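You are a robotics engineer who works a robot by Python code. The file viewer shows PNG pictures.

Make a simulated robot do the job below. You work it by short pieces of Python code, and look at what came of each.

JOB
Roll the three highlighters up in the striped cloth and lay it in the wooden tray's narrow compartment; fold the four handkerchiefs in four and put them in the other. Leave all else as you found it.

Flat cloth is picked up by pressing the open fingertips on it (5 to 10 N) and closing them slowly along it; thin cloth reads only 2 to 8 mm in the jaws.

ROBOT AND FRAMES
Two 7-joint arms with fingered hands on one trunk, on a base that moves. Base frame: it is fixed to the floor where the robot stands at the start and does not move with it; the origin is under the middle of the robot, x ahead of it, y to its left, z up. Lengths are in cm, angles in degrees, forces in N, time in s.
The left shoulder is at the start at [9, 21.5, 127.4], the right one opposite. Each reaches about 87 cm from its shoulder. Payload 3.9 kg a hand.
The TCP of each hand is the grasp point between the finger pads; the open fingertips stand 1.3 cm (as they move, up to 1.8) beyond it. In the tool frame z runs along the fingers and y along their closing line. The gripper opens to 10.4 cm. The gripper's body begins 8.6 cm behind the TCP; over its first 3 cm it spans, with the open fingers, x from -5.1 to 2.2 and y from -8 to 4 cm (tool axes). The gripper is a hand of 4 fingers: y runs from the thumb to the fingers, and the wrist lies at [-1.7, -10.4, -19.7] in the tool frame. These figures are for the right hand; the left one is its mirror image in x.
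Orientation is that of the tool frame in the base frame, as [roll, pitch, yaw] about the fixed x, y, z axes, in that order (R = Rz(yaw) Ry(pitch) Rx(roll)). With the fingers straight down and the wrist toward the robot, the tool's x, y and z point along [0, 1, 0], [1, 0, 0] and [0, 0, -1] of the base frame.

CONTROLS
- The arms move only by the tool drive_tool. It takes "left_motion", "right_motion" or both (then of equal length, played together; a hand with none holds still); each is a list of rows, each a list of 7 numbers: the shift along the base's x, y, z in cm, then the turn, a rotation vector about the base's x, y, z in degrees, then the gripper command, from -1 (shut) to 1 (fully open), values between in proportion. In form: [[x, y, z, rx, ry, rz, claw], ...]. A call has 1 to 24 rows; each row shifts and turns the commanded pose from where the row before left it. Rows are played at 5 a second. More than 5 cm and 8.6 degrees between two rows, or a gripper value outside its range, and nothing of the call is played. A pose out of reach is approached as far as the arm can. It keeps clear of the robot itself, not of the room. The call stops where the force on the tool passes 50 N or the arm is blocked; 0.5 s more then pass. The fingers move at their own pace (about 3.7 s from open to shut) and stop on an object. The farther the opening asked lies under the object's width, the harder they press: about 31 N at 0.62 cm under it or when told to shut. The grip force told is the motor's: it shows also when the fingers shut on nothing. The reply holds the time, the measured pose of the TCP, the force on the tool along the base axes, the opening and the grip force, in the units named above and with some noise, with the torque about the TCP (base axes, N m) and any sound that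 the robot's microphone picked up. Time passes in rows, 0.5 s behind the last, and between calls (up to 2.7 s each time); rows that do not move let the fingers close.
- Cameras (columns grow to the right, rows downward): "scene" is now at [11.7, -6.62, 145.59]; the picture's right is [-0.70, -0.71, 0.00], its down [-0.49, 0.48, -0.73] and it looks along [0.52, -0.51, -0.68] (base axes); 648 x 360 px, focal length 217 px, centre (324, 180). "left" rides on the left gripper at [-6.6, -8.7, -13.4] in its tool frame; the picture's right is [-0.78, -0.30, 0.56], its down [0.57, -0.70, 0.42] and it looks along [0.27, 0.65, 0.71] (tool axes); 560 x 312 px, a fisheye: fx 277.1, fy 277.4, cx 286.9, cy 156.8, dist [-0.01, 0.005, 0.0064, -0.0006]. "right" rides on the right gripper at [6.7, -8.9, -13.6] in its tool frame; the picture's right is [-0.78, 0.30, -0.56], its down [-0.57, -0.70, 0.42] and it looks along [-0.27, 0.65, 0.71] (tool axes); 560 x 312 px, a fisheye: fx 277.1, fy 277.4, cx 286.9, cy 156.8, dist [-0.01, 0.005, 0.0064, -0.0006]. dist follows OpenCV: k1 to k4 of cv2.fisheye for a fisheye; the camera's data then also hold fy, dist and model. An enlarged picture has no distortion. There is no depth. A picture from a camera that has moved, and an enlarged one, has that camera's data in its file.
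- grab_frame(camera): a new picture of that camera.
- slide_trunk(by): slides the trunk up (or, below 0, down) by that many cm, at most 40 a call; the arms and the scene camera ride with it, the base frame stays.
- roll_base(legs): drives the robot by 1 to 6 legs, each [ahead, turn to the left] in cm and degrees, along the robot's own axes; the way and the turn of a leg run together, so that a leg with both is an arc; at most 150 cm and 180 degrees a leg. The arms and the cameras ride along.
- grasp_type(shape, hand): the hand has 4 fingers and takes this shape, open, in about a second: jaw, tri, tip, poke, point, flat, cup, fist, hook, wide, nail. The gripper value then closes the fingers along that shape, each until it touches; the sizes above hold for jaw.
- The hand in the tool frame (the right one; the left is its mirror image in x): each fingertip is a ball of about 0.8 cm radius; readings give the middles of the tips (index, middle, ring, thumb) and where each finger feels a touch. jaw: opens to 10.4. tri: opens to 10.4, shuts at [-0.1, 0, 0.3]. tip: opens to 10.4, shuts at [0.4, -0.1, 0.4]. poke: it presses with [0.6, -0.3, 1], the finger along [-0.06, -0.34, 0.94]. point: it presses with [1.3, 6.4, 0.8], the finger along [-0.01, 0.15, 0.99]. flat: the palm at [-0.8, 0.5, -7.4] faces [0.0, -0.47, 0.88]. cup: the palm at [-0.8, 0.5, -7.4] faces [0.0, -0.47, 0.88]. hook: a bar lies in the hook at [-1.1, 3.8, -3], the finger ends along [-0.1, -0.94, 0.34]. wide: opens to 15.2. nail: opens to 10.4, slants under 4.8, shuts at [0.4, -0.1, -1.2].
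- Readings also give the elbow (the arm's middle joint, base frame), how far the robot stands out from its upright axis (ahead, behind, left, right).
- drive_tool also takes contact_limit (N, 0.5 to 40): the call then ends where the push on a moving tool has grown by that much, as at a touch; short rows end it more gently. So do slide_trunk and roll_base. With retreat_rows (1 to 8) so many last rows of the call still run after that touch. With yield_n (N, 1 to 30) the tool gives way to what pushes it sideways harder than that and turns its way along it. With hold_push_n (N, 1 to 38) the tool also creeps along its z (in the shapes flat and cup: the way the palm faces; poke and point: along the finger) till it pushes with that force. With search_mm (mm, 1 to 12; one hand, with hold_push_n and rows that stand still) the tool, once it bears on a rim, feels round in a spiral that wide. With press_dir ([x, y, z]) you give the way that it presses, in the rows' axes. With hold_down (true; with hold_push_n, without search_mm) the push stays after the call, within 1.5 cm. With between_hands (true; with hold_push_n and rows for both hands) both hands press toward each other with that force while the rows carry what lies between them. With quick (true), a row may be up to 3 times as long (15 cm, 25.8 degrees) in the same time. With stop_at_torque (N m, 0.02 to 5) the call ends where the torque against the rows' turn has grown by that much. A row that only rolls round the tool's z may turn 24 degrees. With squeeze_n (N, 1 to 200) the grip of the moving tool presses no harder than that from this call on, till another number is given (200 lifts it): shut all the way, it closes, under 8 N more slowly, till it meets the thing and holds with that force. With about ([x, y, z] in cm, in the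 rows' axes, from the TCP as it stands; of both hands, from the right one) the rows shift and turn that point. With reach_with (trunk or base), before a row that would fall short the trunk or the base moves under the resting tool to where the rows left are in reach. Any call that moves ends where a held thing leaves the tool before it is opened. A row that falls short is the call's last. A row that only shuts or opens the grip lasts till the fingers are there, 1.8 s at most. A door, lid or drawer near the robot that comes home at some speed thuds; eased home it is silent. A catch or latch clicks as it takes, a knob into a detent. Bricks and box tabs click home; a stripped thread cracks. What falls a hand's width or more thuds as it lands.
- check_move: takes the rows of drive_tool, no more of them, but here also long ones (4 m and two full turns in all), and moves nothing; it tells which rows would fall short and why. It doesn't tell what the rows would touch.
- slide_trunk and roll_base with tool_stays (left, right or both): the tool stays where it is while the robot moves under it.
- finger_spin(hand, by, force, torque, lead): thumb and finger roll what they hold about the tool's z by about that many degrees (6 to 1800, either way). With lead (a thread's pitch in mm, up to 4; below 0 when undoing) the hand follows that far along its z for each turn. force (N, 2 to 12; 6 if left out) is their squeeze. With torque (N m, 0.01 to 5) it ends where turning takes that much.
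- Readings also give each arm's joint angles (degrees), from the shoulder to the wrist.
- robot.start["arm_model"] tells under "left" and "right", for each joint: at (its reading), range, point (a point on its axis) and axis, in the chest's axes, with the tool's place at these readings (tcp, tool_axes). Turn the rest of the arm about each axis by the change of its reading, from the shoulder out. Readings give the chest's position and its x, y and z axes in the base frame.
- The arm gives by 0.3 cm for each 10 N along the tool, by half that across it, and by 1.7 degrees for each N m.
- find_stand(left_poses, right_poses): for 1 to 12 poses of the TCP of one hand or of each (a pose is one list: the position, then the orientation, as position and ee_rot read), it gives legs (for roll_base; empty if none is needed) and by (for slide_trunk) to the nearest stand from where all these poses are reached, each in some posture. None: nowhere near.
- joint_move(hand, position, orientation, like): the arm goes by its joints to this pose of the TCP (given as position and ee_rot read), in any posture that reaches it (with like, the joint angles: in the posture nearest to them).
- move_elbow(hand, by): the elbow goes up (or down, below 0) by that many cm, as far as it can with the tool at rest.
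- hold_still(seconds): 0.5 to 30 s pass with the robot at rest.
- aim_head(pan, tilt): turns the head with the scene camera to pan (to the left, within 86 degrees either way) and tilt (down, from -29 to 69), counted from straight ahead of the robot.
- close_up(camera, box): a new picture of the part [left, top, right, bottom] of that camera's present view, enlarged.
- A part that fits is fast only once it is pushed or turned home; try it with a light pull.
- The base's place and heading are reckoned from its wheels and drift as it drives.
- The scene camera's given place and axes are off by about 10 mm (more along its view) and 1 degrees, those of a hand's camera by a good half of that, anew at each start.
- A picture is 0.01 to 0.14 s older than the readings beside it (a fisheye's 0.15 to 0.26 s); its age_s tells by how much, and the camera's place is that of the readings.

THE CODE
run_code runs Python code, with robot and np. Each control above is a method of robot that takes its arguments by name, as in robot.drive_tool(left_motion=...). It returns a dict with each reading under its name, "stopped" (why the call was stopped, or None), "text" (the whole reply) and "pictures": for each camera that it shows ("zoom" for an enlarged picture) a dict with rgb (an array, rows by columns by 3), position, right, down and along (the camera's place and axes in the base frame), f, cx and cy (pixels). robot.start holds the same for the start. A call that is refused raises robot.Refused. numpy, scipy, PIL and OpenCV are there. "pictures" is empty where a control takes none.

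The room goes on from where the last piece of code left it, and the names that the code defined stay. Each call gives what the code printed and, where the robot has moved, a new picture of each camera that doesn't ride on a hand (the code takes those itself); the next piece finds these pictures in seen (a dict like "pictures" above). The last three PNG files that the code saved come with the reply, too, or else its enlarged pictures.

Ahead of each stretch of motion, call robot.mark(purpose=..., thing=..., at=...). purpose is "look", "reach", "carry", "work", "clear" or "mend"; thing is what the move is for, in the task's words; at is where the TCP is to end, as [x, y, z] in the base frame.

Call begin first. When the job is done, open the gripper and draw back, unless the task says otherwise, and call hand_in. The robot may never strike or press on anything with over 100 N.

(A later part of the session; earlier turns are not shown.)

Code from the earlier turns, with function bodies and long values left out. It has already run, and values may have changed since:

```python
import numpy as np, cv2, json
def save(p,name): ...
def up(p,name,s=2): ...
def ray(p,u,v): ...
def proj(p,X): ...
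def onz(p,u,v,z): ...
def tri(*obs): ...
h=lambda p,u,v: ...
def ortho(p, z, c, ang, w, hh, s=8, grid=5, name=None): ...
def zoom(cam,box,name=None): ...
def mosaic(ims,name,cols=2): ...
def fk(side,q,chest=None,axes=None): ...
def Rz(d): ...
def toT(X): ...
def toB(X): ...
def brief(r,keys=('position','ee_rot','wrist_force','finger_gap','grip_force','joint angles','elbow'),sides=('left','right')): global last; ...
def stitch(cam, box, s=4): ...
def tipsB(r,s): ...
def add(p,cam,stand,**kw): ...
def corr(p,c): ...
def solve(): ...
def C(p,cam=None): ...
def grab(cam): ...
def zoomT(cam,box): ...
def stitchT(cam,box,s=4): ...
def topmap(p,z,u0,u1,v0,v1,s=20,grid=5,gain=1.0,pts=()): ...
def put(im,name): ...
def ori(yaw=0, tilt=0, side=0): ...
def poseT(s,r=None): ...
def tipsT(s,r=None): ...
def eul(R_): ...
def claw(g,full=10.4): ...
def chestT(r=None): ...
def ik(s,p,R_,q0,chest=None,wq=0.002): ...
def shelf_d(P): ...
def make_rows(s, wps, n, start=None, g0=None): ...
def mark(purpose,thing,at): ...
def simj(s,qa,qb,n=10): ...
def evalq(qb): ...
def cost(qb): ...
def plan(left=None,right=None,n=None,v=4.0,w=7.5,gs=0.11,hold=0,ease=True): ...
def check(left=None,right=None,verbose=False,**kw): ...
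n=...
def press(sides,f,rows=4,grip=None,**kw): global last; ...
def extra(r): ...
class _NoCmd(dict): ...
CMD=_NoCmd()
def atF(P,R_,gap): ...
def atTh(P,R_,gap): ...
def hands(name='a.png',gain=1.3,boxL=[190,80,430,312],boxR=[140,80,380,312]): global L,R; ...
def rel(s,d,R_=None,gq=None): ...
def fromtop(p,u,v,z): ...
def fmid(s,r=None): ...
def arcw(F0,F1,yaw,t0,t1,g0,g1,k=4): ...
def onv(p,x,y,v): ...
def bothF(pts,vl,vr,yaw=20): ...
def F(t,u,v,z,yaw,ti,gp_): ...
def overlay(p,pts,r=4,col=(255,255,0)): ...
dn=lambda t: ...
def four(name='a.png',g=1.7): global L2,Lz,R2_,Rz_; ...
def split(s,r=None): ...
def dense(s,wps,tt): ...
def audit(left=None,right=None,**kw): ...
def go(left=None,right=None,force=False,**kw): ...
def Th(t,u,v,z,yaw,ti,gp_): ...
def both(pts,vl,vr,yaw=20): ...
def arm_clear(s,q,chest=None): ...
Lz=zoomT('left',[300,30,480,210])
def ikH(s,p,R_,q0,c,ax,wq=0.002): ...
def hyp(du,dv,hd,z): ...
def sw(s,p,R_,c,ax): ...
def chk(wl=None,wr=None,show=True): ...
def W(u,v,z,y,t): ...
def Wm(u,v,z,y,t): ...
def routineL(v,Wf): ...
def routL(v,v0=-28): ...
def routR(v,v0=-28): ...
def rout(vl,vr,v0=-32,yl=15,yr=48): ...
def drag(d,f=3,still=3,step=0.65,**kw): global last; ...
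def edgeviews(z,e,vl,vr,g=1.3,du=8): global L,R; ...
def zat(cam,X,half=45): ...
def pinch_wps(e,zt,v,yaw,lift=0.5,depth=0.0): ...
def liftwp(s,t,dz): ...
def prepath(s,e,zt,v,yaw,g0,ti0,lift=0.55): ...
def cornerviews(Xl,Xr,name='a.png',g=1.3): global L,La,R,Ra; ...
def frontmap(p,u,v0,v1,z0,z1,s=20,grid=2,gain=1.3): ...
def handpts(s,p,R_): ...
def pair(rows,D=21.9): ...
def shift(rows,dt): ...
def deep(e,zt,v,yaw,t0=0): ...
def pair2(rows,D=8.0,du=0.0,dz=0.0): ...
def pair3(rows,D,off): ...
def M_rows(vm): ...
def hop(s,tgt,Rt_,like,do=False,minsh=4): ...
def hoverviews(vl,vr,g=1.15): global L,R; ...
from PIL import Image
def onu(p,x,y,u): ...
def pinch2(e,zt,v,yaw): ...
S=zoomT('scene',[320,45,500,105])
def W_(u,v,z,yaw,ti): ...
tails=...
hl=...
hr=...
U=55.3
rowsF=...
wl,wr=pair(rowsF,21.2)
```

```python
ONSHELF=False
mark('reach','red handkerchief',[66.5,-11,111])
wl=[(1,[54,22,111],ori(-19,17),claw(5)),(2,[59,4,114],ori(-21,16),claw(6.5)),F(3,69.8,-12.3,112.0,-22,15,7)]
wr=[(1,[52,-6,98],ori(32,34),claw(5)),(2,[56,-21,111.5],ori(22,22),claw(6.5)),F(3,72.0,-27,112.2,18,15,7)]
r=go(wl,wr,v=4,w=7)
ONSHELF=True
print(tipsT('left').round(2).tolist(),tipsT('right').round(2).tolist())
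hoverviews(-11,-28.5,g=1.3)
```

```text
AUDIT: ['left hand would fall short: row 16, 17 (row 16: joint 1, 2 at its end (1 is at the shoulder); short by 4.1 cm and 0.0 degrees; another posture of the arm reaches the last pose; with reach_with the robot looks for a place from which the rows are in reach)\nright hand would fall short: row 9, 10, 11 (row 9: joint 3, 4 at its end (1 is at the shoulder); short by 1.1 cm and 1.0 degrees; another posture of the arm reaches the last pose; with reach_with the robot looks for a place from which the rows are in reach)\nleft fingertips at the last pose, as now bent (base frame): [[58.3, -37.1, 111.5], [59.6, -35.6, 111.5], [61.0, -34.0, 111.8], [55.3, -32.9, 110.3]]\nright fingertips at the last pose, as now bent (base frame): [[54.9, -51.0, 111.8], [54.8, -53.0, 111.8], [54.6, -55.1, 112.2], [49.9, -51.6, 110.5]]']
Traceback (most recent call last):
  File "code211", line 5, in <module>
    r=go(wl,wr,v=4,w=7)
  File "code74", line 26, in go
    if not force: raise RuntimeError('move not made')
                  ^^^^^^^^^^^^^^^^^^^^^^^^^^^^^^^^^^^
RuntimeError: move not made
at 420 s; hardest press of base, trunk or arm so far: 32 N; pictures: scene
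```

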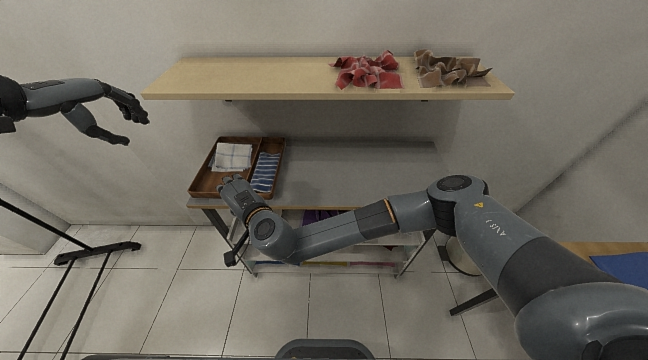

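```python
def tryp(wl,wr,**kw):
    m=audit(wl,wr,**kw); m=['\n'.join(l for l in x.split('\n') if 'fingertips at' not in l) for x in m]; print(m if m else 'OK')
Ls={'a':[(1,[58,24,113],ori(-19,17),claw(5)),(2,[65,6,114],ori(-21,16),claw(6.5)),F(3,69.8,-12.3,112.0,-22,15,7)],
    'b':[(1,[58,24,113],ori(-15,17),claw(5)),(2,[65,6,114],ori(-10,16),claw(6.5)),F(3,69.8,-12.3,112.0,-12,15,7)],
    'c':[(1,[57,22,112],ori(-12,15),claw(5)),(2,[62,4,113],ori(-12,12),claw(6.5)),F(3,69.8,-12.3,112.0,-22,15,7)]}
Rs={'a':[(1,[55,-6,96],ori(32,34),claw(5)),(2,[58,-22,110.5],ori(22,22),claw(6.5)),F(3,72.0,-27,112.2,18,15,7)],
    'b':[(1,[55,-4,97],ori(34,28),claw(5)),(2,[59,-20,111.5],ori(26,18),claw(6.5)),F(3,72.0,-27,112.2,18,15,7)],
    'c':[(1,[56,-10,94],ori(30,36),claw(5)),(2,[57,-28,110],ori(20,22),claw(6.5)),F(3,72.0,-27,112.2,18,15,7)]}
for k in 'abc':
    print(k); tryp(Ls[k],Rs[k],v=4,w=7)
print(robot.start['arm_model']['left'])
```

```text
a
['left hand would fall short: row 16, 17, 18 (row 16: joint 1, 2 at its end (1 is at the shoulder); short by 2.0 cm and 0.0 degrees; another posture of the arm reaches the last pose; with reach_with the robot looks for a place from which the rows are in reach)']
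b
['left hand would fall short: row 15, 16, 17 (row 15: joint 1, 2 at its end (1 is at the shoulder); short by 4.0 cm and 0.0 degrees; another posture of the arm reaches the last pose; with reach_with the robot looks for a place from which the rows are in reach)']
c
['left hand would fall short: row 17, 18, 19 (row 17: joint 1, 2 at its end (1 is at the shoulder); short by 2.8 cm and 2.0 degrees; another posture of the arm reaches the last pose; with reach_with the robot looks for a place from which the rows are in reach)\nright hand would fall short: row 13 (row 13: joint 3, 4 at its end (1 is at the shoulder); short by 1.9 cm and 1.0 degrees; another posture of the arm reaches the last pose; with reach_with the robot looks for a place from which the rows are in reach)']
{'at': [107.83, 36.08, -63.34, 64.37, -106.02, 89.3, -129.77], 'range': [[-66.0, 170.0], [-23.0, 147.0], [-147.0, 147.0], [2.0, 144.0], [-164.0, 164.0], [-115.0, 115.0], [-172.0, 172.0]], 'point': [[6.98, 15.37, 0.01], [8.94, 21.53, 2.57], [16.75, 23.47, 5.8], [35.39, 25.14, 14.06], [43.24, 18.59, 18.9], [51.41, -3.16, 24.82], [54.76, -3.16, 20.46]], 'axis': [[0.0, -0.9554, -0.2954], [-0.3063, -0.2812, 0.9095], [-0.9006, -0.2238, -0.3725], [0.412, -0.1674, -0.8957], [-0.5141, 0.7688, -0.3802], [0.6093, 0.6394, 0.469], [-0.6099, -0.0001, 0.7925]], 'slides': [False, False, False, False, False, False, False], 'tcp': [62.05, -4.84, 5.27], 'tool_axes': [[0.0004, 1.0, 0.0004], [1.0, -0.0004, 0.0101], [0.0101, 0.0004, -1.0]]}
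at 420 s; hardest press of base, trunk or arm so far: 32 N; pictures: scene
```

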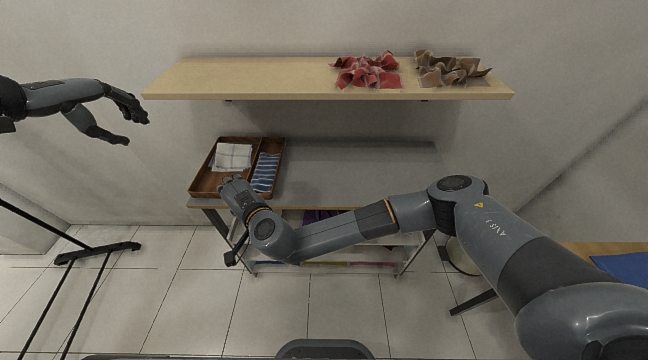

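```python
Ls={'d':[(1,[56,17,104],ori(-15,20),claw(5)),(2,[58,0,110.5],ori(-12,20),claw(6.5)),F(3,69.8,-12.3,112.0,-18,15,7)],
    'e':[(1,[56,20,107],ori(-5,26),claw(5)),(2,[59,2,111],ori(-5,24),claw(6.5)),F(3,69.8,-12.3,112.0,-18,15,7)],
    'f':[(1,[57,24,111],ori(0,18),claw(5)),(2,[64,6,112],ori(0,18),claw(6.5)),F(3,69.8,-12.3,112.0,-18,15,7)],
    'g':[(1,[55,18,100],ori(-18,18),claw(5)),(2,[57,-4,108],ori(-18,18),claw(6.5)),(2.5,[60,-9,112],ori(-18,16),claw(6.8)),F(3,69.8,-12.3,112.0,-18,15,7)]}
for k in Ls:
    print(k); tryp(Ls[k],Rs['a'],v=4,w=7)
for like in ([75,40,-55,85,65,-65,45],[60,50,-40,110,65,-70,45]):
    hop('left',[60,-8,114],ori(-22,15),like)
    hop('left',[66,-11,113],ori(-22,15),like)
```

```text
d
['left hand would fall short: row 14, 15, 16 (row 14: joint 2 at its end (1 is at the shoulder); short by 0.8 cm and 0.0 degrees; another posture of the arm reaches the last pose; with reach_with the robot looks for a place from which the rows are in reach)']
e
['left hand would fall short: row 15, 16, 17 (row 15: joint 1, 2 at its end (1 is at the shoulder); short by 1.3 cm and 1.0 degrees; another posture of the arm reaches the last pose; with reach_with the robot looks for a place from which the rows are in reach)']
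f
['left hand would fall short: row 15, 16, 17, 18 (row 15: joint 1, 2 at its end (1 is at the shoulder); short by 0.5 cm and 0.0 degrees; another posture of the arm reaches the last pose; with reach_with the robot looks for a place from which the rows are in reach)']
g
['left hand would fall short: row 15, 16, 17 (row 15: joint 2 at its end (1 is at the shoulder); short by 2.3 cm and 1.0 degrees; another posture of the arm reaches the last pose; with reach_with the robot looks for a place from which the rows are in reach)']
left q [ 77.  56. -46. 123.  59. -81.  59.] e 0.00 shelf 2.3 max u 61 min z 106 v -8..29
left q [ 81.  48. -52. 109.  55. -77.  55.] e 0.00 shelf -1.0 max u 67 min z 105 v -11..29
left q [ 73.  52. -41. 123.  56. -86.  56.] e 0.00 shelf 1.9 max u 62 min z 106 v -8..29
left q [ 77.  44. -47. 108.  52. -81.  52.] e 0.00 shelf -1.0 max u 67 min z 104 v -11..30
at 420 s; hardest press of base, trunk or arm so far: 32 N; pictures: scene
```

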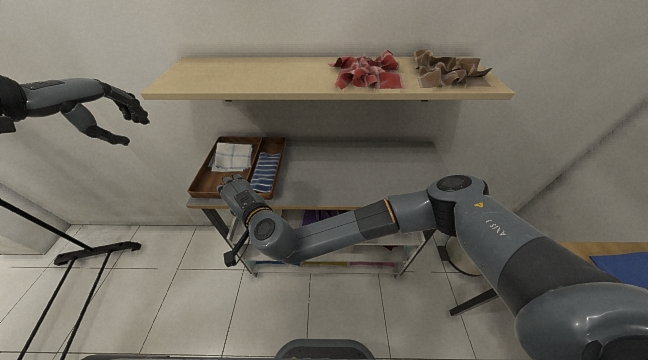

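```python
r=robot.move_elbow(hand='left',by=-10); brief(r,sides=['left']); CMD.clear(); extra(r)
Ls['a']=[(1,[57,23,112],ori(-19,17),claw(5)),(2,[63,5,113.5],ori(-21,16),claw(6.5)),F(3,69.8,-12.3,112.0,-22,15,7)]
ONSHELF=False
tryp(Ls['a'],Rs['a'],v=4,w=7)
```

```text
t 421.3 stopped: None | base [0.05, -10.4, -22.0] chest [0.14, -10.38, 111.52]
  left T [ 51.95  28.99 106.98] F [-0.3  -0.34  0.4 ] gap 3.66 grip 0.1 rot [161.9, 0.0, 50.0] elbowT [  8.82  40.1  101.99] q [-12.4, 67.1, 40.9, 131.8, 82.5, -70.6, 8.3]
  >> ['hardest press of base, trunk or arm so far: 32 N', 'stops so far: 1']
OK
at 421 s; hardest press of base, trunk or arm so far: 32 N; pictures: scene
```

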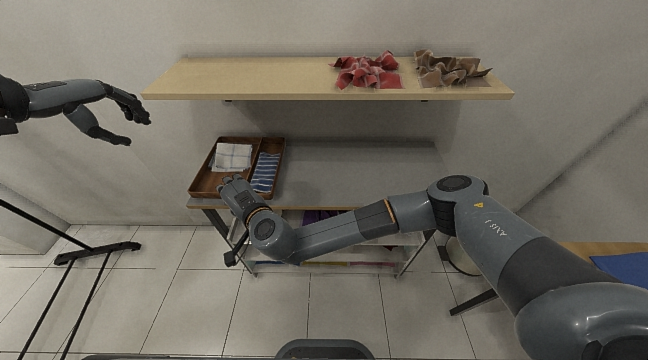

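```python
mark('reach','red handkerchief',[66.5,-11,111])
r=go(Ls['a'],Rs['a'],v=4,w=7)
ONSHELF=True
print(tipsT('left').round(2).tolist(),tipsT('right').round(2).tolist())
hoverviews(-11,-28.5,g=1.3)
```

```text
left rows 17 / 17 err [ 0.05 -0.06 -0.02] rot err [0.22 0.02 0.21]
right rows 17 / 17 err [ 0.    0.06 -0.03] rot err [0.1  0.03 0.01]
t 425.6 stopped: None | base [0.05, -10.4, -22.0] chest [0.16, -10.41, 111.39]
  left T [ 65.85 -10.75 111.27] F [-0.63 -0.04  0.2 ] gap 6.77 grip 0.0 rot [165.1, -0.2, 46.2] elbowT [ 38.81  25.42 112.89] q [77.4, 46.9, -50.5, 110.4, 52.2, -77.4, 54.6]
  right T [ 67.9  -28.27 111.46] F [ 0.28  0.65 -0.5 ] gap 6.88 grip 0.1 rot [165.0, -0.1, 86.0] elbowT [ 24.44 -53.78 128.19] q [124.0, 86.0, -112.4, 116.6, 80.8, -38.1, 47.6]
  >> ["left joints allow a turn about the tool's z of: [130.0, -140.0]", "right joints allow a turn about the tool's z of: [170.0, -140.0]", 'hardest press of base, trunk or arm so far: 32 N', 'stops so far: 1']
[[69.28, -13.33, 112.01], [70.14, -11.24, 111.94], [70.97, -9.2, 112.25], [61.99, -9.29, 109.82]] [[71.46, -25.94, 112.13], [72.28, -28.01, 112.25], [72.83, -30.07, 112.58], [63.97, -29.49, 110.14]]
at 426 s; hardest press of base, trunk or arm so far: 32 N; pictures: scene, a.png, b.png
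```

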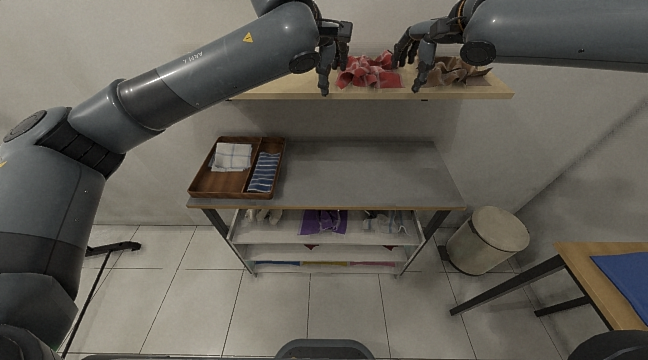

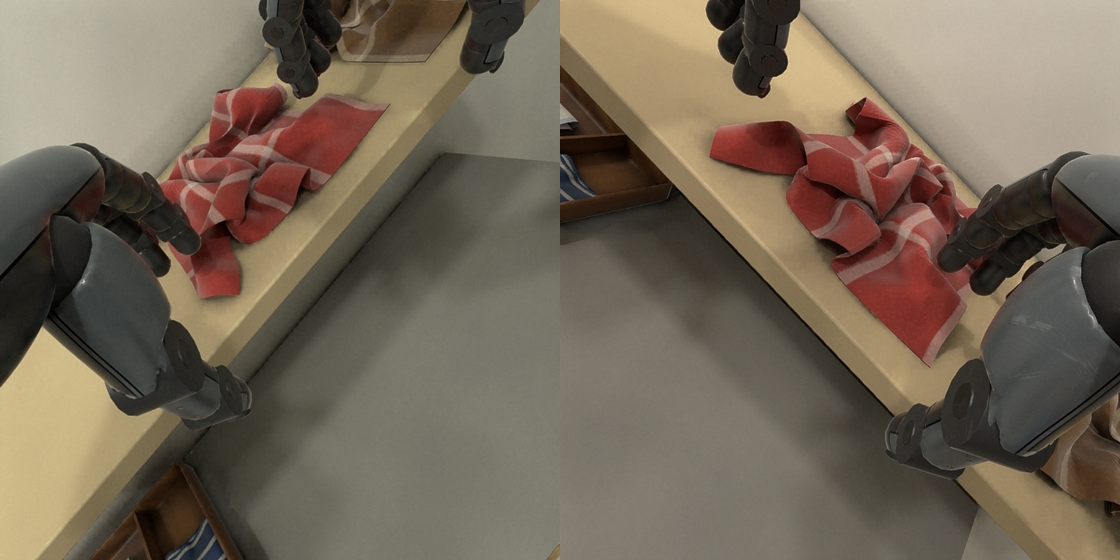

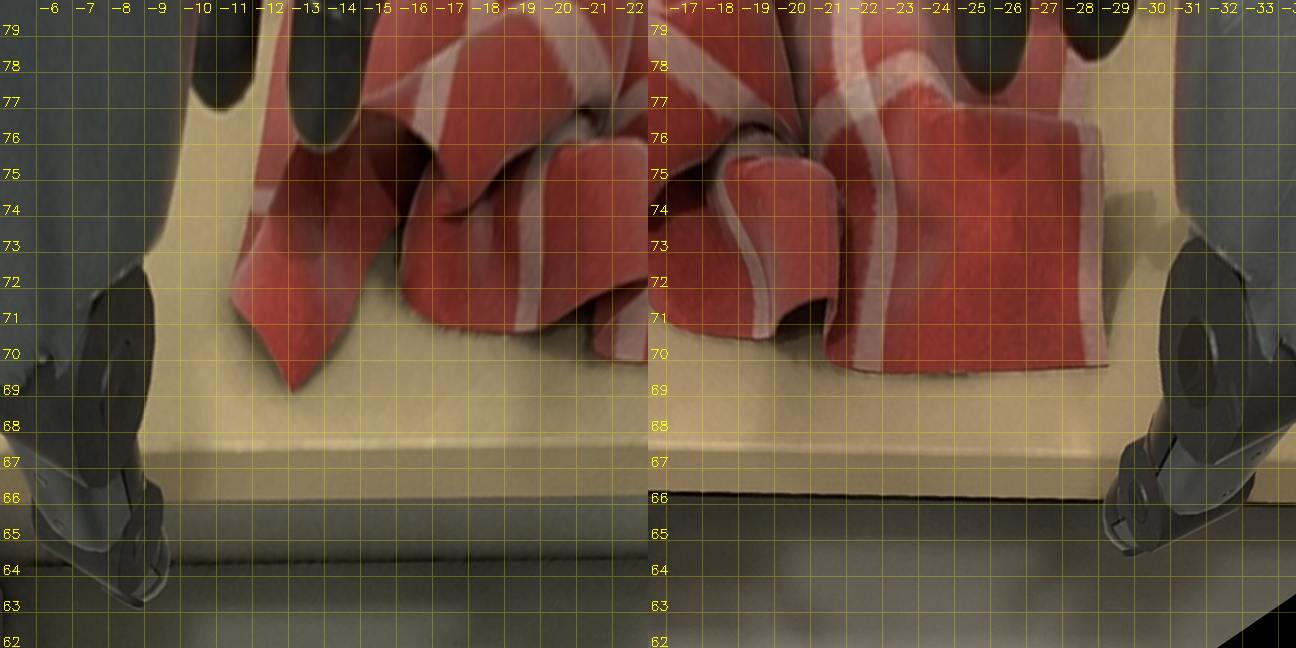

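```python
X=np.array([71,-13.5,108])
La=zat('left',X,40); Ra=zat('right',X,30)
mosaic([np.clip(x['rgb']*1.7,0,255).astype(np.uint8) for x in (La,Ra)],'a.png')
mosaic([topmap(p,107.05,66,78,-19,-8,s=50,grid=1,gain=1.6) for p in (La,Ra)],'b.png')
print(La['position'],Ra['position'])
```

```text
[ 51.34 -11.38 123.03] [ 54.83 -25.63 122.18]
at 426 s; hardest press of base, trunk or arm so far: 32 N; pictures: a.png, b.png
```

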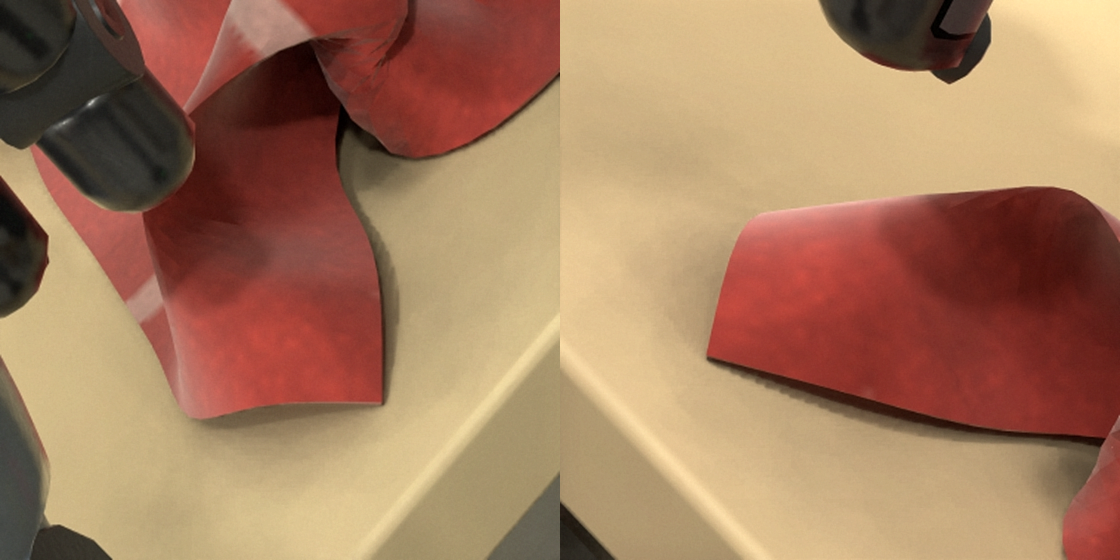

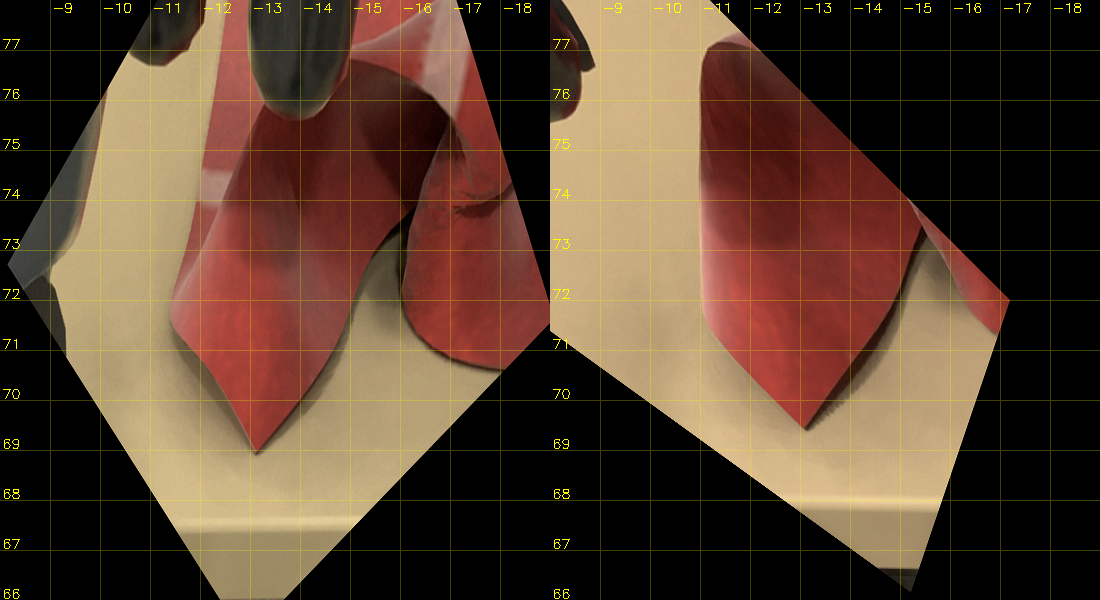

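```python
mark('reach','red handkerchief',[67.3,-10.7,107.6])
wl=[F(1,70.7,-12.25,109.8,-22,15,6.8),F(1.6,71.3,-12.25,108.35,-22,15,6.8)]
wr=[F(1,72.3,-26.7,110.2,18,15,6.9),F(1.6,72.45,-26.7,108.55,18,15,6.9)]
r=go(wl,wr,v=1.3)
print(tipsT('left').round(2).tolist(),tipsT('right').round(2).tolist())
mark('work','red handkerchief',[65.8,-5.3,107])
r=drag({'left':[-1.6,5.3],'right':[-4.15,0]},still=4)
hoverviews(-6,-28.5,g=1.3)
```

```text
left rows 5 / 5 err [ 0.03  0.03 -0.02] rot err [-0.32  0.02 -0.39]
right rows 5 / 5 err [ 0.02 -0.04  0.02] rot err [ 0.03 -0.1  -0.09]
t 426.9 stopped: None | base [0.05, -10.4, -22.0] chest [0.19, -10.42, 111.39]
  left T [ 67.42 -10.64 107.65] F [-0.43 -0.28 -0.1 ] gap 6.62 grip 0.0 rot [164.9, 0.3, 45.6] elbowT [ 38.59  25.64 110.91] q [73.6, 46.2, -52.4, 109.1, 48.5, -72.9, 53.9]
  right T [ 68.42 -28.06 107.87] F [ 0.13  0.48 -0.1 ] gap 6.88 grip 0.0 rot [164.9, 0.0, 85.9] elbowT [ 25.22 -53.89 127.21] q [119.4, 85.3, -113.5, 117.7, 72.4, -34.7, 53.5]
  >> ["left joints allow a turn about the tool's z of: [130.0, -150.0]", "right joints allow a turn about the tool's z of: [170.0, -10.0]", 'hardest press of base, trunk or arm so far: 32 N', 'stops so far: 1']
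[[70.82, -13.25, 108.42], [71.7, -11.18, 108.32], [72.44, -9.12, 108.67], [63.57, -9.16, 106.19]] [[71.98, -25.74, 108.54], [72.8, -27.81, 108.67], [73.34, -29.87, 109.0], [64.49, -29.28, 106.54]]
t 430.1 stopped: None | base [0.05, -10.4, -22.0] chest [0.07, -10.38, 111.37]
  left T [ 65.75  -5.37 107.19] F [-0.35 -1.54  3.4 ] gap 6.62 grip 0.0 rot [164.5, 0.1, 45.6] elbowT [ 35.72  30.08 110.21] q [67.1, 55.2, -47.7, 117.1, 50.8, -71.4, 51.6]
  right T [ 64.22 -28.07 107.49] F [1.19 0.26 3.9 ] gap 6.92 grip 0.1 rot [164.4, 0.1, 86.0] elbowT [ 22.33 -55.79 126.11] q [119.3, 92.5, -112.7, 127.2, 66.8, -37.4, 57.4]
  >> ['hardest press of base, trunk or arm so far: 32 N', 'stops so far: 1']
  tips left [[69.14, -7.98, 107.98], [70.02, -5.91, 107.89], [70.77, -3.85, 108.25], [61.92, -3.89, 105.7]]
  tips right [[67.77, -25.75, 108.2], [68.49, -27.85, 108.19], [69.13, -29.88, 108.67], [60.3, -29.3, 106.13]]
at 430 s; hardest press of base, trunk or arm so far: 32 N; pictures: scene, a.png, b.png
```

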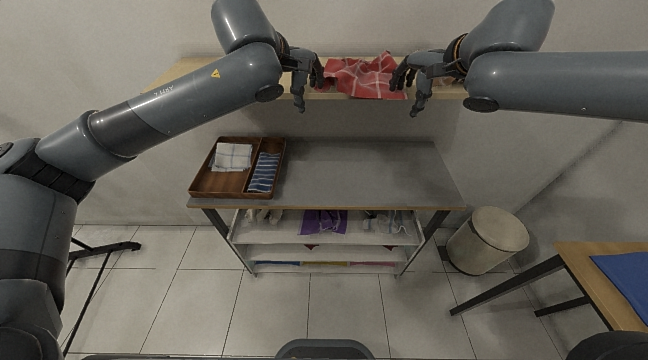

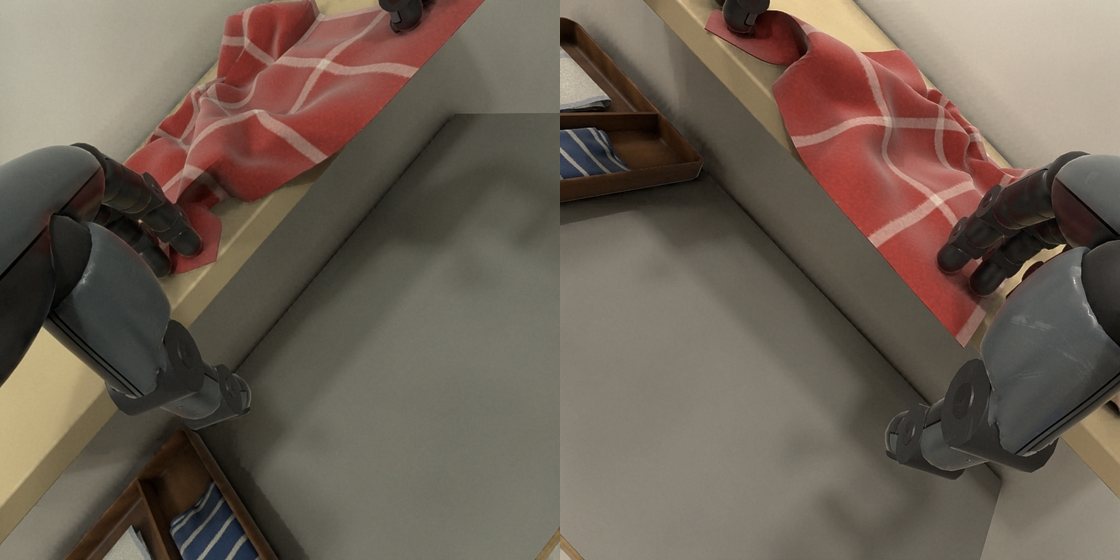

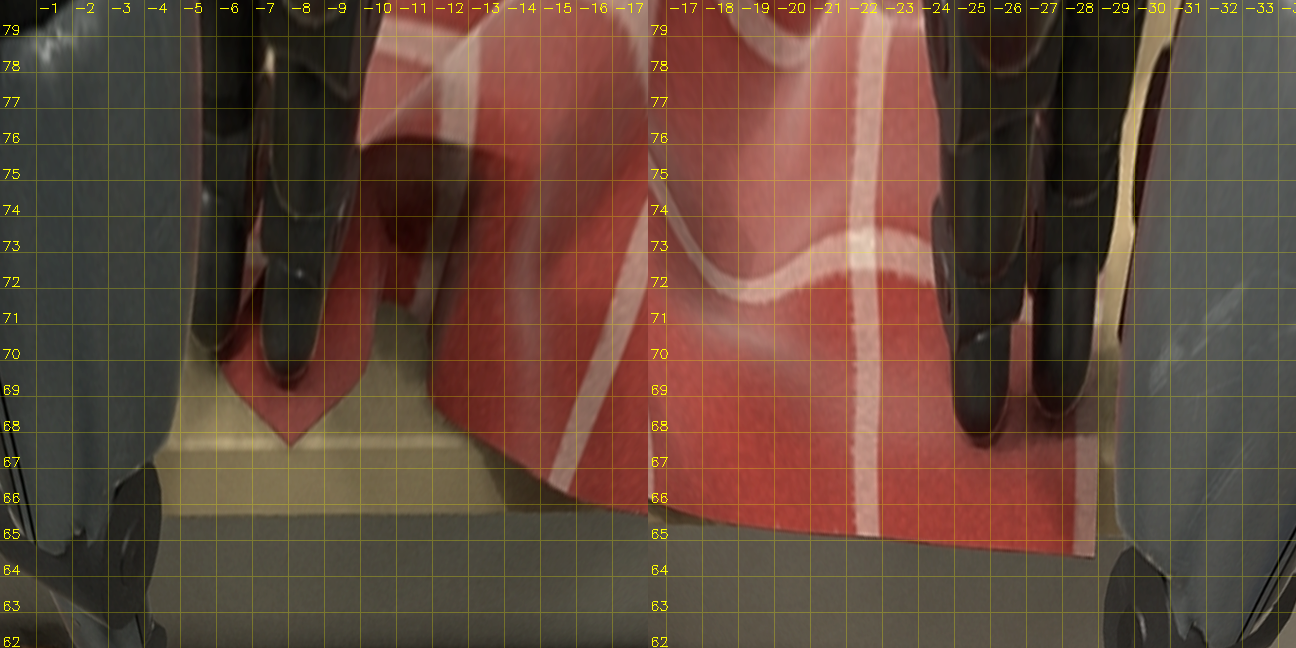

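```python
mark('work','red handkerchief',[66.2,-1.5,107])
r=drag({'left':[0.3,3.9,-18]},still=1)
L=zoomT('left',[230,60,440,290]); Ra=zat('right',[69,-6,107.2],40)
mosaic([np.clip(x['rgb']*1.5,0,255).astype(np.uint8) for x in (L,Ra)],'a.png')
mosaic([topmap(p,107.05,63,77,-14,0,s=44,grid=1,gain=1.5) for p in (L,Ra)],'b.png')
```

```text
t 432.4 stopped: None | base [0.05, -10.4, -22.0] chest [0.08, -10.38, 111.37]
  left T [ 66.07  -1.41 107.01] F [-0.46 -1.26  1.6 ] gap 6.62 grip 0.1 rot [164.8, 0.1, 27.8] elbowT [ 32.83  33.22 110.1 ] q [61.6, 62.1, -39.7, 113.9, 72.1, -60.3, 23.4]
  >> ['left_touch: [-, [1.65, 4.1, 1.25], -, -]', 'hardest press of base, trunk or arm so far: 32 N', 'stops so far: 1']
  tips left [[68.5, -4.93, 107.78], [69.98, -3.22, 107.69], [71.31, -1.49, 108.04], [62.86, 1.18, 105.54]]
at 433 s; hardest press of base, trunk or arm so far: 32 N; pictures: scene, a.png, b.png
```

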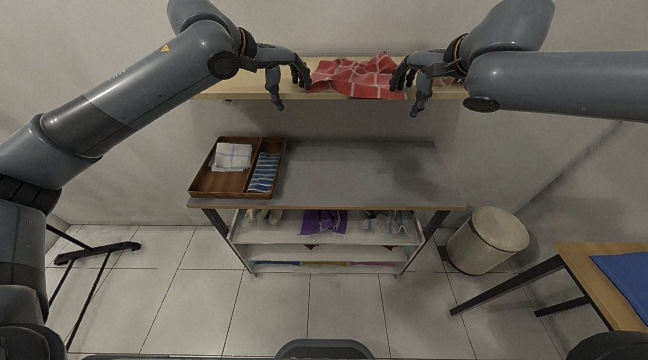

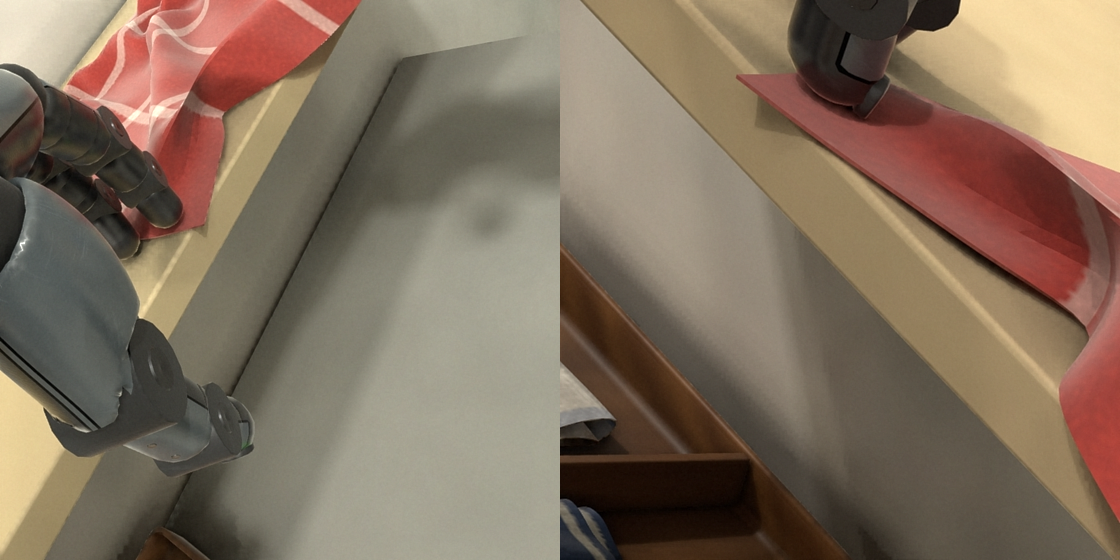

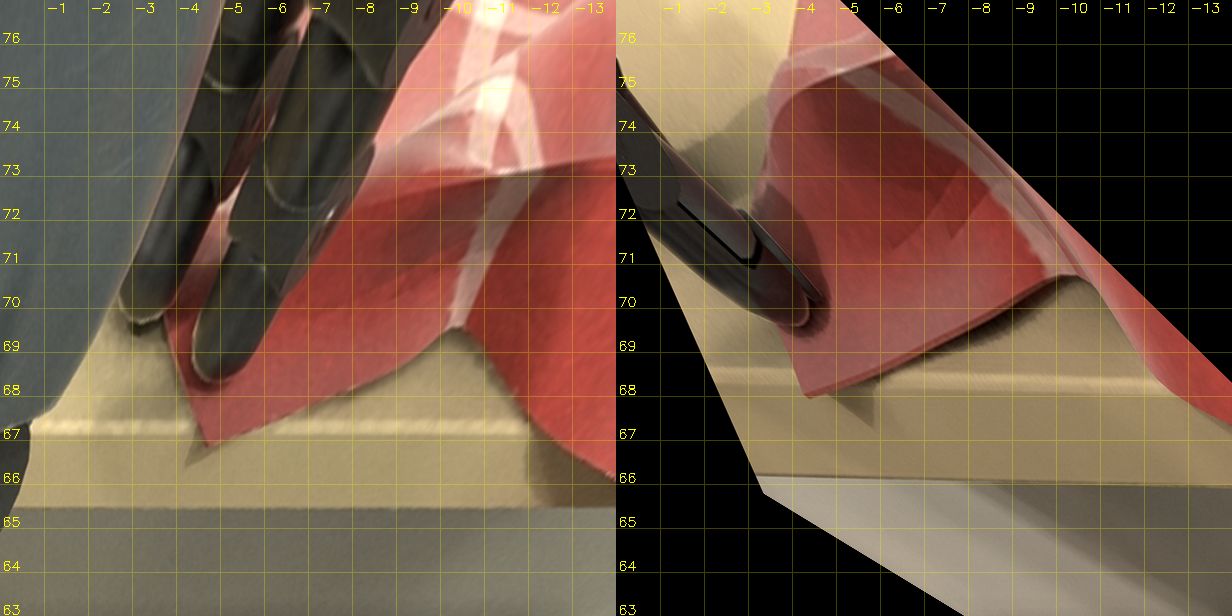

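```python
mark('work','red handkerchief',[64.5,-4.2,107])
wl=[F(.6,69.3,-4.2,108.9,-38,15,6.6),F(1.6,70.4,-5.6,109.0,-24,15,6.6),F(2.2,70.6,-5.75,108.15,-22,15,6.6)]
r=go(wl,None,n=5)
r=drag({'left':[-2.2,0.0,-4]},still=3)
L=zoomT('left',[230,60,440,290]); Ra=zat('right',[68,-6,107.2],40); R=zoomT('right',[130,60,340,290])
mosaic([np.clip(x['rgb']*1.5,0,255).astype(np.uint8) for x in (L,Ra)],'a.png')
mosaic([topmap(L,106.9,62,76,-14,0,s=44,grid=1,gain=1.5),topmap(R,107.35,62,76,-33,-19,s=44,grid=1,gain=1.5)],'b.png')
```

```text
left rows 5 / 5 err [ 0.06  0.01 -0.03] rot err [-0.07  0.35  0.21]
t 434.0 stopped: None | base [0.05, -10.4, -22.0] chest [0.12, -10.37, 111.37]
  left T [ 66.84  -4.2  107.46] F [-0.46 -0.73  0.6 ] gap 6.51 grip 0.0 rot [165.3, 0.2, 46.2] elbowT [ 35.66  30.29 110.48] q [67.6, 55.6, -47.2, 114.9, 52.7, -71.3, 49.7]
  >> ["left joints allow a turn about the tool's z of: [190.0, -160.0]", 'hardest press of base, trunk or arm so far: 32 N', 'stops so far: 1']
t 436.1 stopped: None | base [0.05, -10.4, -22.0] chest [0.07, -10.38, 111.37]
  left T [ 64.64  -4.22 107.24] F [ 0.13 -0.59  3.  ] gap 6.59 grip 0.2 rot [164.8, 0.2, 42.0] elbowT [ 34.46  31.63 110.11] q [64.8, 58.4, -45.0, 119.6, 54.7, -69.3, 47.6]
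  >> ['hardest press of base, trunk or arm so far: 32 N', 'stops so far: 1']
  tips left [[67.78, -6.94, 107.98], [68.88, -5.06, 107.94], [69.65, -3.09, 108.3], [60.9, -2.5, 105.77]]
at 436 s; hardest press of base, trunk or arm so far: 32 N; pictures: scene, a.png, b.png
```

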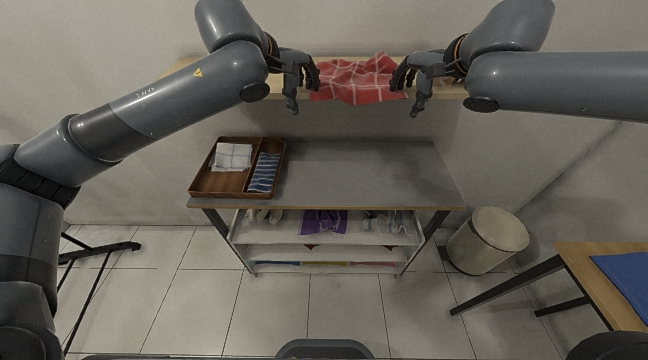

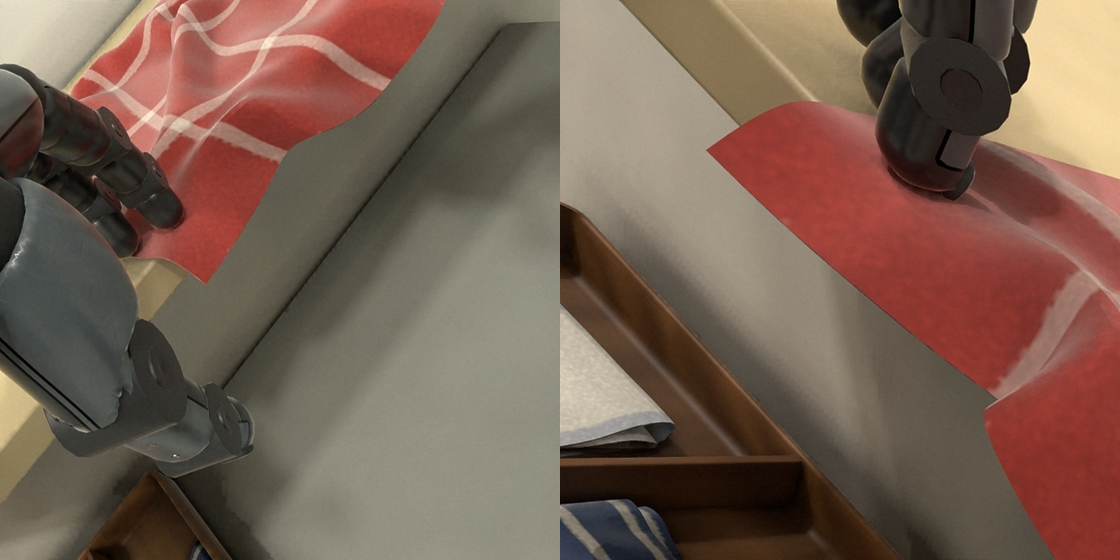

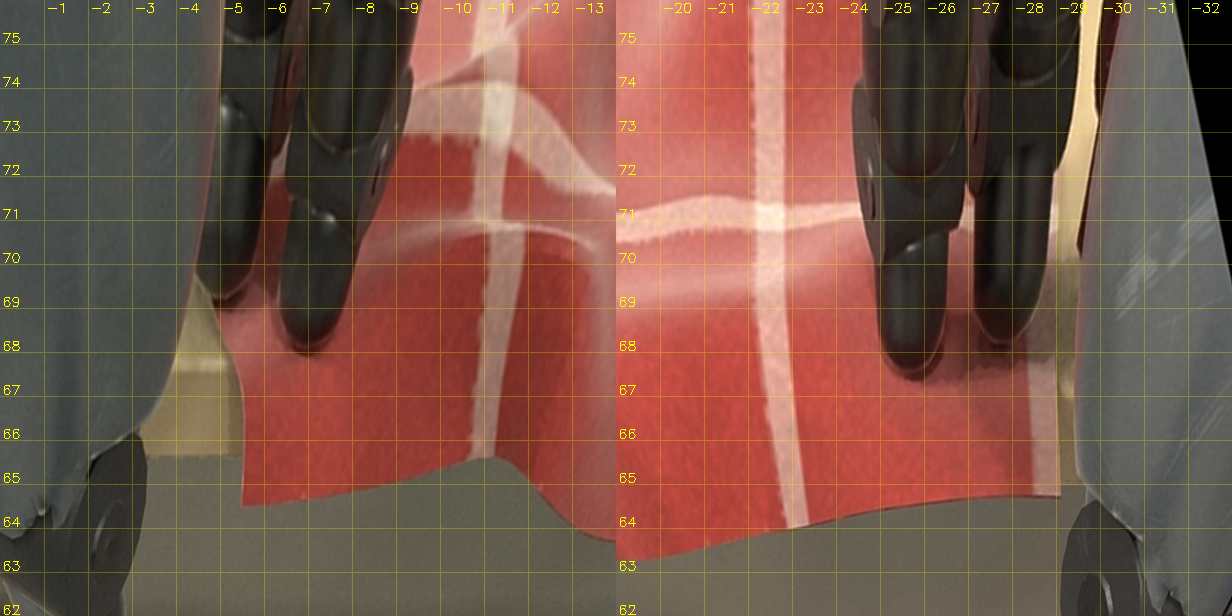

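```python
print(L['rgb'].shape,Ra['rgb'].shape)
kL=L['rgb'].shape[0]/560
print(tri((L,207*L['rgb'].shape[1]/560,284*L['rgb'].shape[0]/560),(Ra,148,150)))
La=zat('left',[66,-28,107],30)
mosaic([np.clip(x['rgb']*1.5,0,255).astype(np.uint8) for x in (La,R)],'a.png')
hl=[W_(66.5,-6.5,107.5,-22,46),W_(61.5,-7,132,-22,46)]; hr=[W_(66.7,-27.5,108,18,46),W_(61.8,-28.5,132,20,46)]
wl,wr=pair(rowsF,21.2)
t=chk(hl+wl,hr+wr)
```

```text
(560, 560, 3) (560, 560, 3)
(array([ 65.61,  -5.66, 106.21]), [0.21, 0.21])
every row is in reach
at 436 s; hardest press of base, trunk or arm so far: 32 N; pictures: scene, a.png
```

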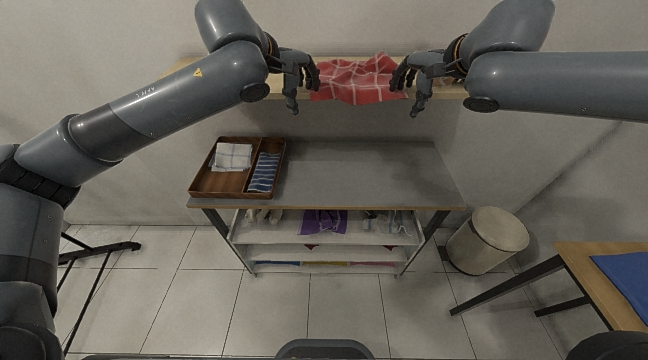

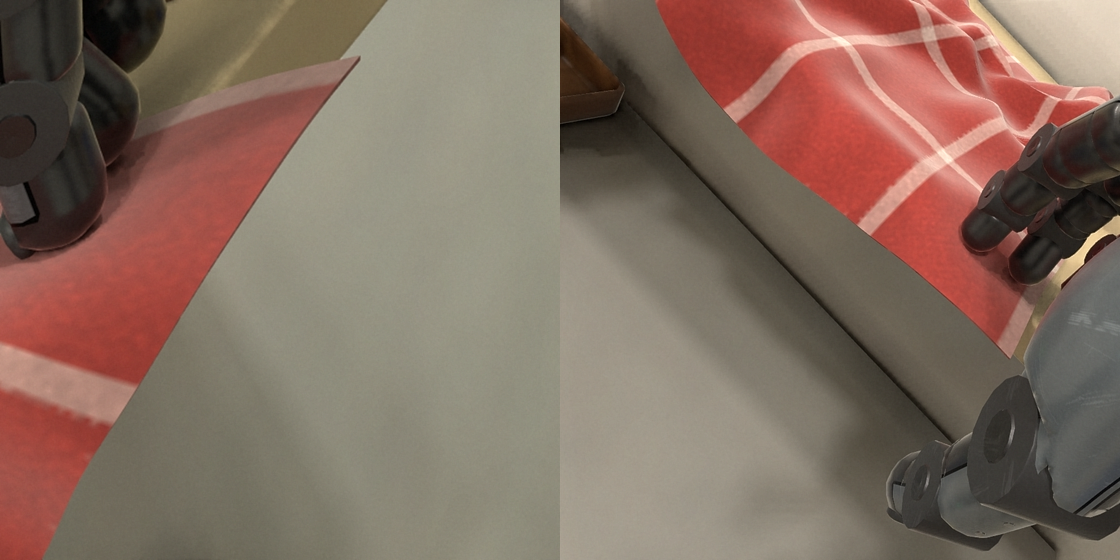

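```python
print(tri((La,360,58),(R,451,357)))
def prepath2(s,e,zt,v,yaw,g0,ti0,lift=0.6,g1=4.0,ti1=50):
    f0=fmid(s); vf=v+(g1+1.7)*np.cos(np.radians(ti1))*np.sin(np.radians(yaw)); f1=np.array([e+1.2,vf,zt+0.8+lift]); out=[]
    for t in (0.15,0.4,0.7,1.0):
        f=f0+(f1-f0)*t; f[2]=f1[2]+(0.15 if t<1 else 0)
        out.append(F(t,*f,yaw,ti0+(ti1-ti0)*t,g0+(g1-g0)*t**1.5))
    return out
mark('reach','red handkerchief',[66.5,-7,107])
r=go(prepath2('left',67.55,107.05,-6.9,-22,6.6,15),prepath2('right',67.35,107.3,-27.5,18,6.9,15),n=8)
print(tipsT('left').round(2).tolist(),tipsT('right').round(2).tolist())
Xl=np.array([66,-6.5,106.3]); Xr=np.array([66,-27.5,106.6])
cornerviews(Xl,Xr)
```

```text
(array([ 65.77, -29.35, 106.64]), [0.02, 0.02])
left rows 8 / 8 err [-0.    0.02 -0.19] rot err [0.19 0.46 0.11]
right rows 8 / 8 err [ 0.09  0.08 -0.12] rot err [-0.09  0.29  0.31]
t 438.2 stopped: None | base [0.05, -10.4, -22.0] chest [0.17, -10.38, 111.38]
  left T [ 66.74  -7.44 106.35] F [-0.43 -0.28  0.6 ] gap 3.89 grip 0.0 rot [130.5, 0.0, 46.1] elbowT [31.28 30.75 99.4 ] q [43.3, 49.2, -47.6, 120.9, -7.2, -48.9, 70.7]
  right T [ 66.58 -26.96 106.67] F [ 0.24  0.21 -0.1 ] gap 3.81 grip 0.1 rot [130.3, 0.0, 86.3] elbowT [ 21.91 -58.25 119.51] q [79.9, 95.4, -93.8, 122.6, -32.5, -29.7, 131.7]
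  >> ["left joints allow a turn about the tool's z of: [300.0, -110.0]", "right joints allow a turn about the tool's z of: [120.0, -10.0]", 'hardest press of base, trunk or arm so far: 32 N', 'stops so far: 1']
[[68.12, -8.99, 108.09], [69.06, -7.17, 108.32], [69.55, -5.1, 108.13], [65.45, -6.92, 104.41]] [[68.02, -25.54, 108.36], [68.87, -27.28, 108.57], [69.11, -29.46, 108.59], [65.26, -27.37, 104.68]]
at 439 s; hardest press of base, trunk or arm so far: 32 N; pictures: scene, a.png
```

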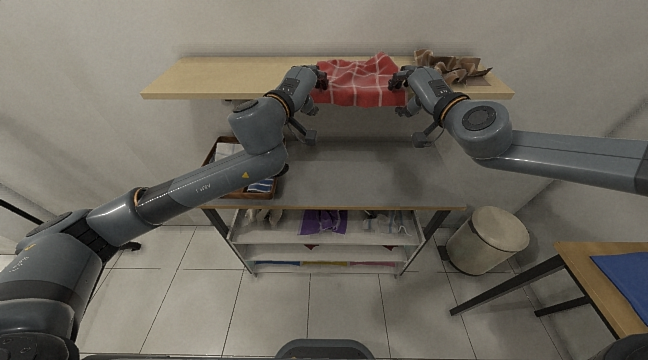

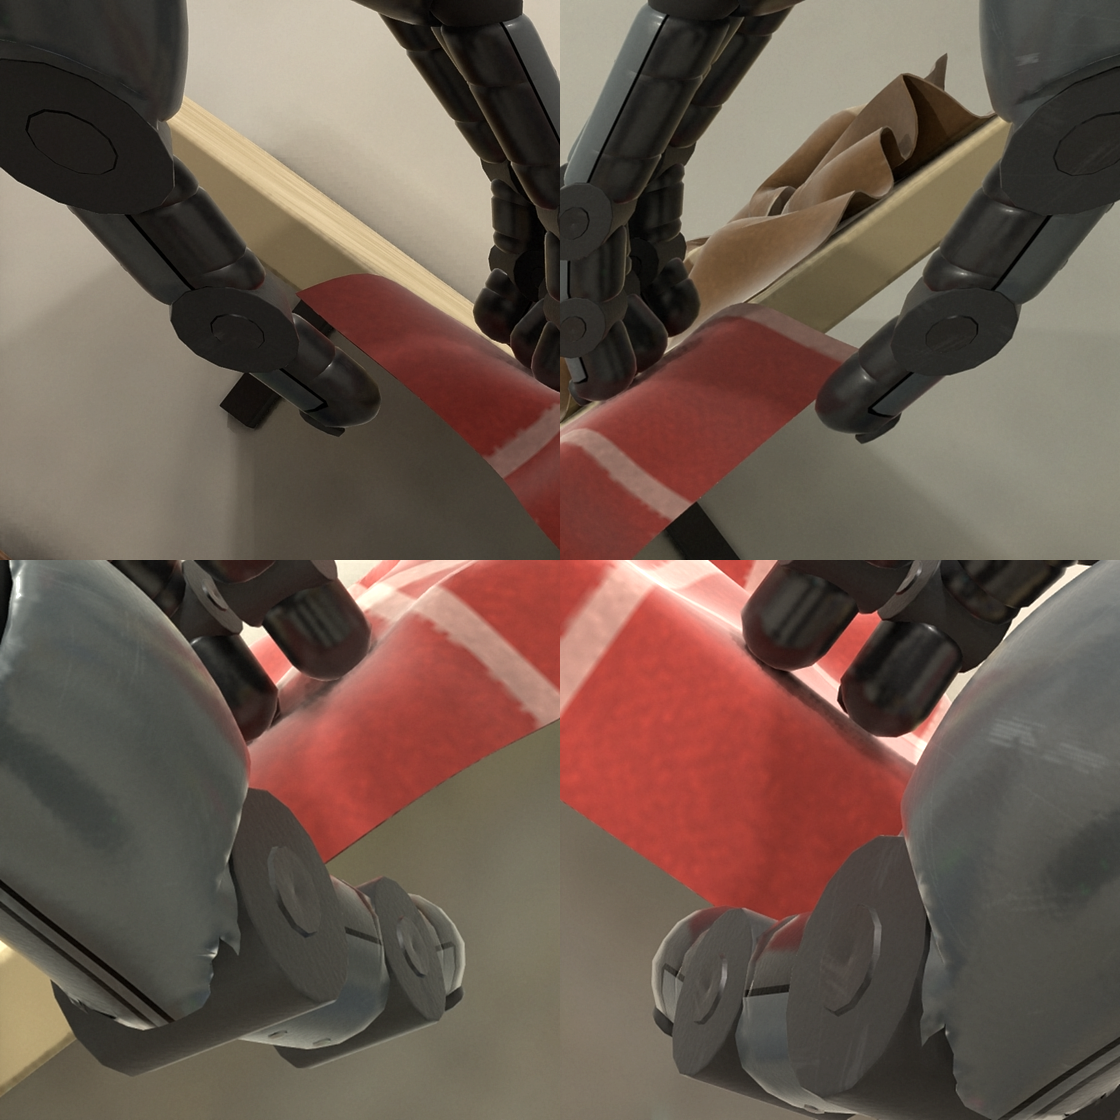

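```python
for nm,p,xy,v in [('corner',La,(305,347),-29.3),('edge pt',La,(190,305),-29.2),('stripe',La,(130,505),-23.2),('thumb',La,(290,395),-27.4),('Lcorner',Ra,(298,292),-5.5),('Lstripe',Ra,(497,477),-11.0),('Lthumb',Ra,(345,395),-6.9)]:
    print(nm,onv(p,*xy,v).round(2))
Rz=zoomT('right',[200,110,330,260]); Lz=zoomT('left',[380,20,480,140])
S=zoomT('scene',[310,70,430,125])
mosaic([np.clip(x['rgb']*1.5,0,255).astype(np.uint8) for x in (Rz,Lz)],'a.png'); Image.fromarray(S['rgb']).save('b.png')
# hem of right corner: intersect La hem points with R hem plane
o1,d1=ray(R,0,240); o2,d2=ray(R,150,348); n=np.cross(d1,d2)
for xy in [(138,502),(200,447),(255,400)]:
    o,d=ray(La,*xy); print((o+d*((o1-o)@n)/(d@n)).round(2))
```

```text
corner [ 66.13 -29.3  104.92]
edge pt [ 67.67 -29.2  107.44]
stripe [ 66.63 -23.2  104.32]
thumb [ 65.53 -27.4  104.33]
Lcorner [ 65.5  -5.5 106.3]
Lstripe [ 67.1  -11.   105.17]
Lthumb [ 66.55  -6.9  104.7 ]
Traceback (most recent call last):
  File "code222", line 3, in <module>
    Rz=zoomT('right',[200,110,330,260]); Lz=zoomT('left',[380,20,480,140])
                                            ~~~~~^^^^^^^^^^^^^^^^^^^^^^^^^
  File "code11", line 7, in zoomT
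    def zoomT(cam,box): return C(zoom(cam,box),cam)
                               ~^^^^^^^^^^^^^^^^^^^
  File "code11", line 3, in C
    cam=cam or p.get('cam'); q=corr(p,CAL[cam]); R_=Rz(TH)
                                                    ~~^^^^
TypeError: 'dict' object is not callable
at 439 s; hardest press of base, trunk or arm so far: 32 N; pictures: 1310_zoom.png, 1311_zoom.png
```

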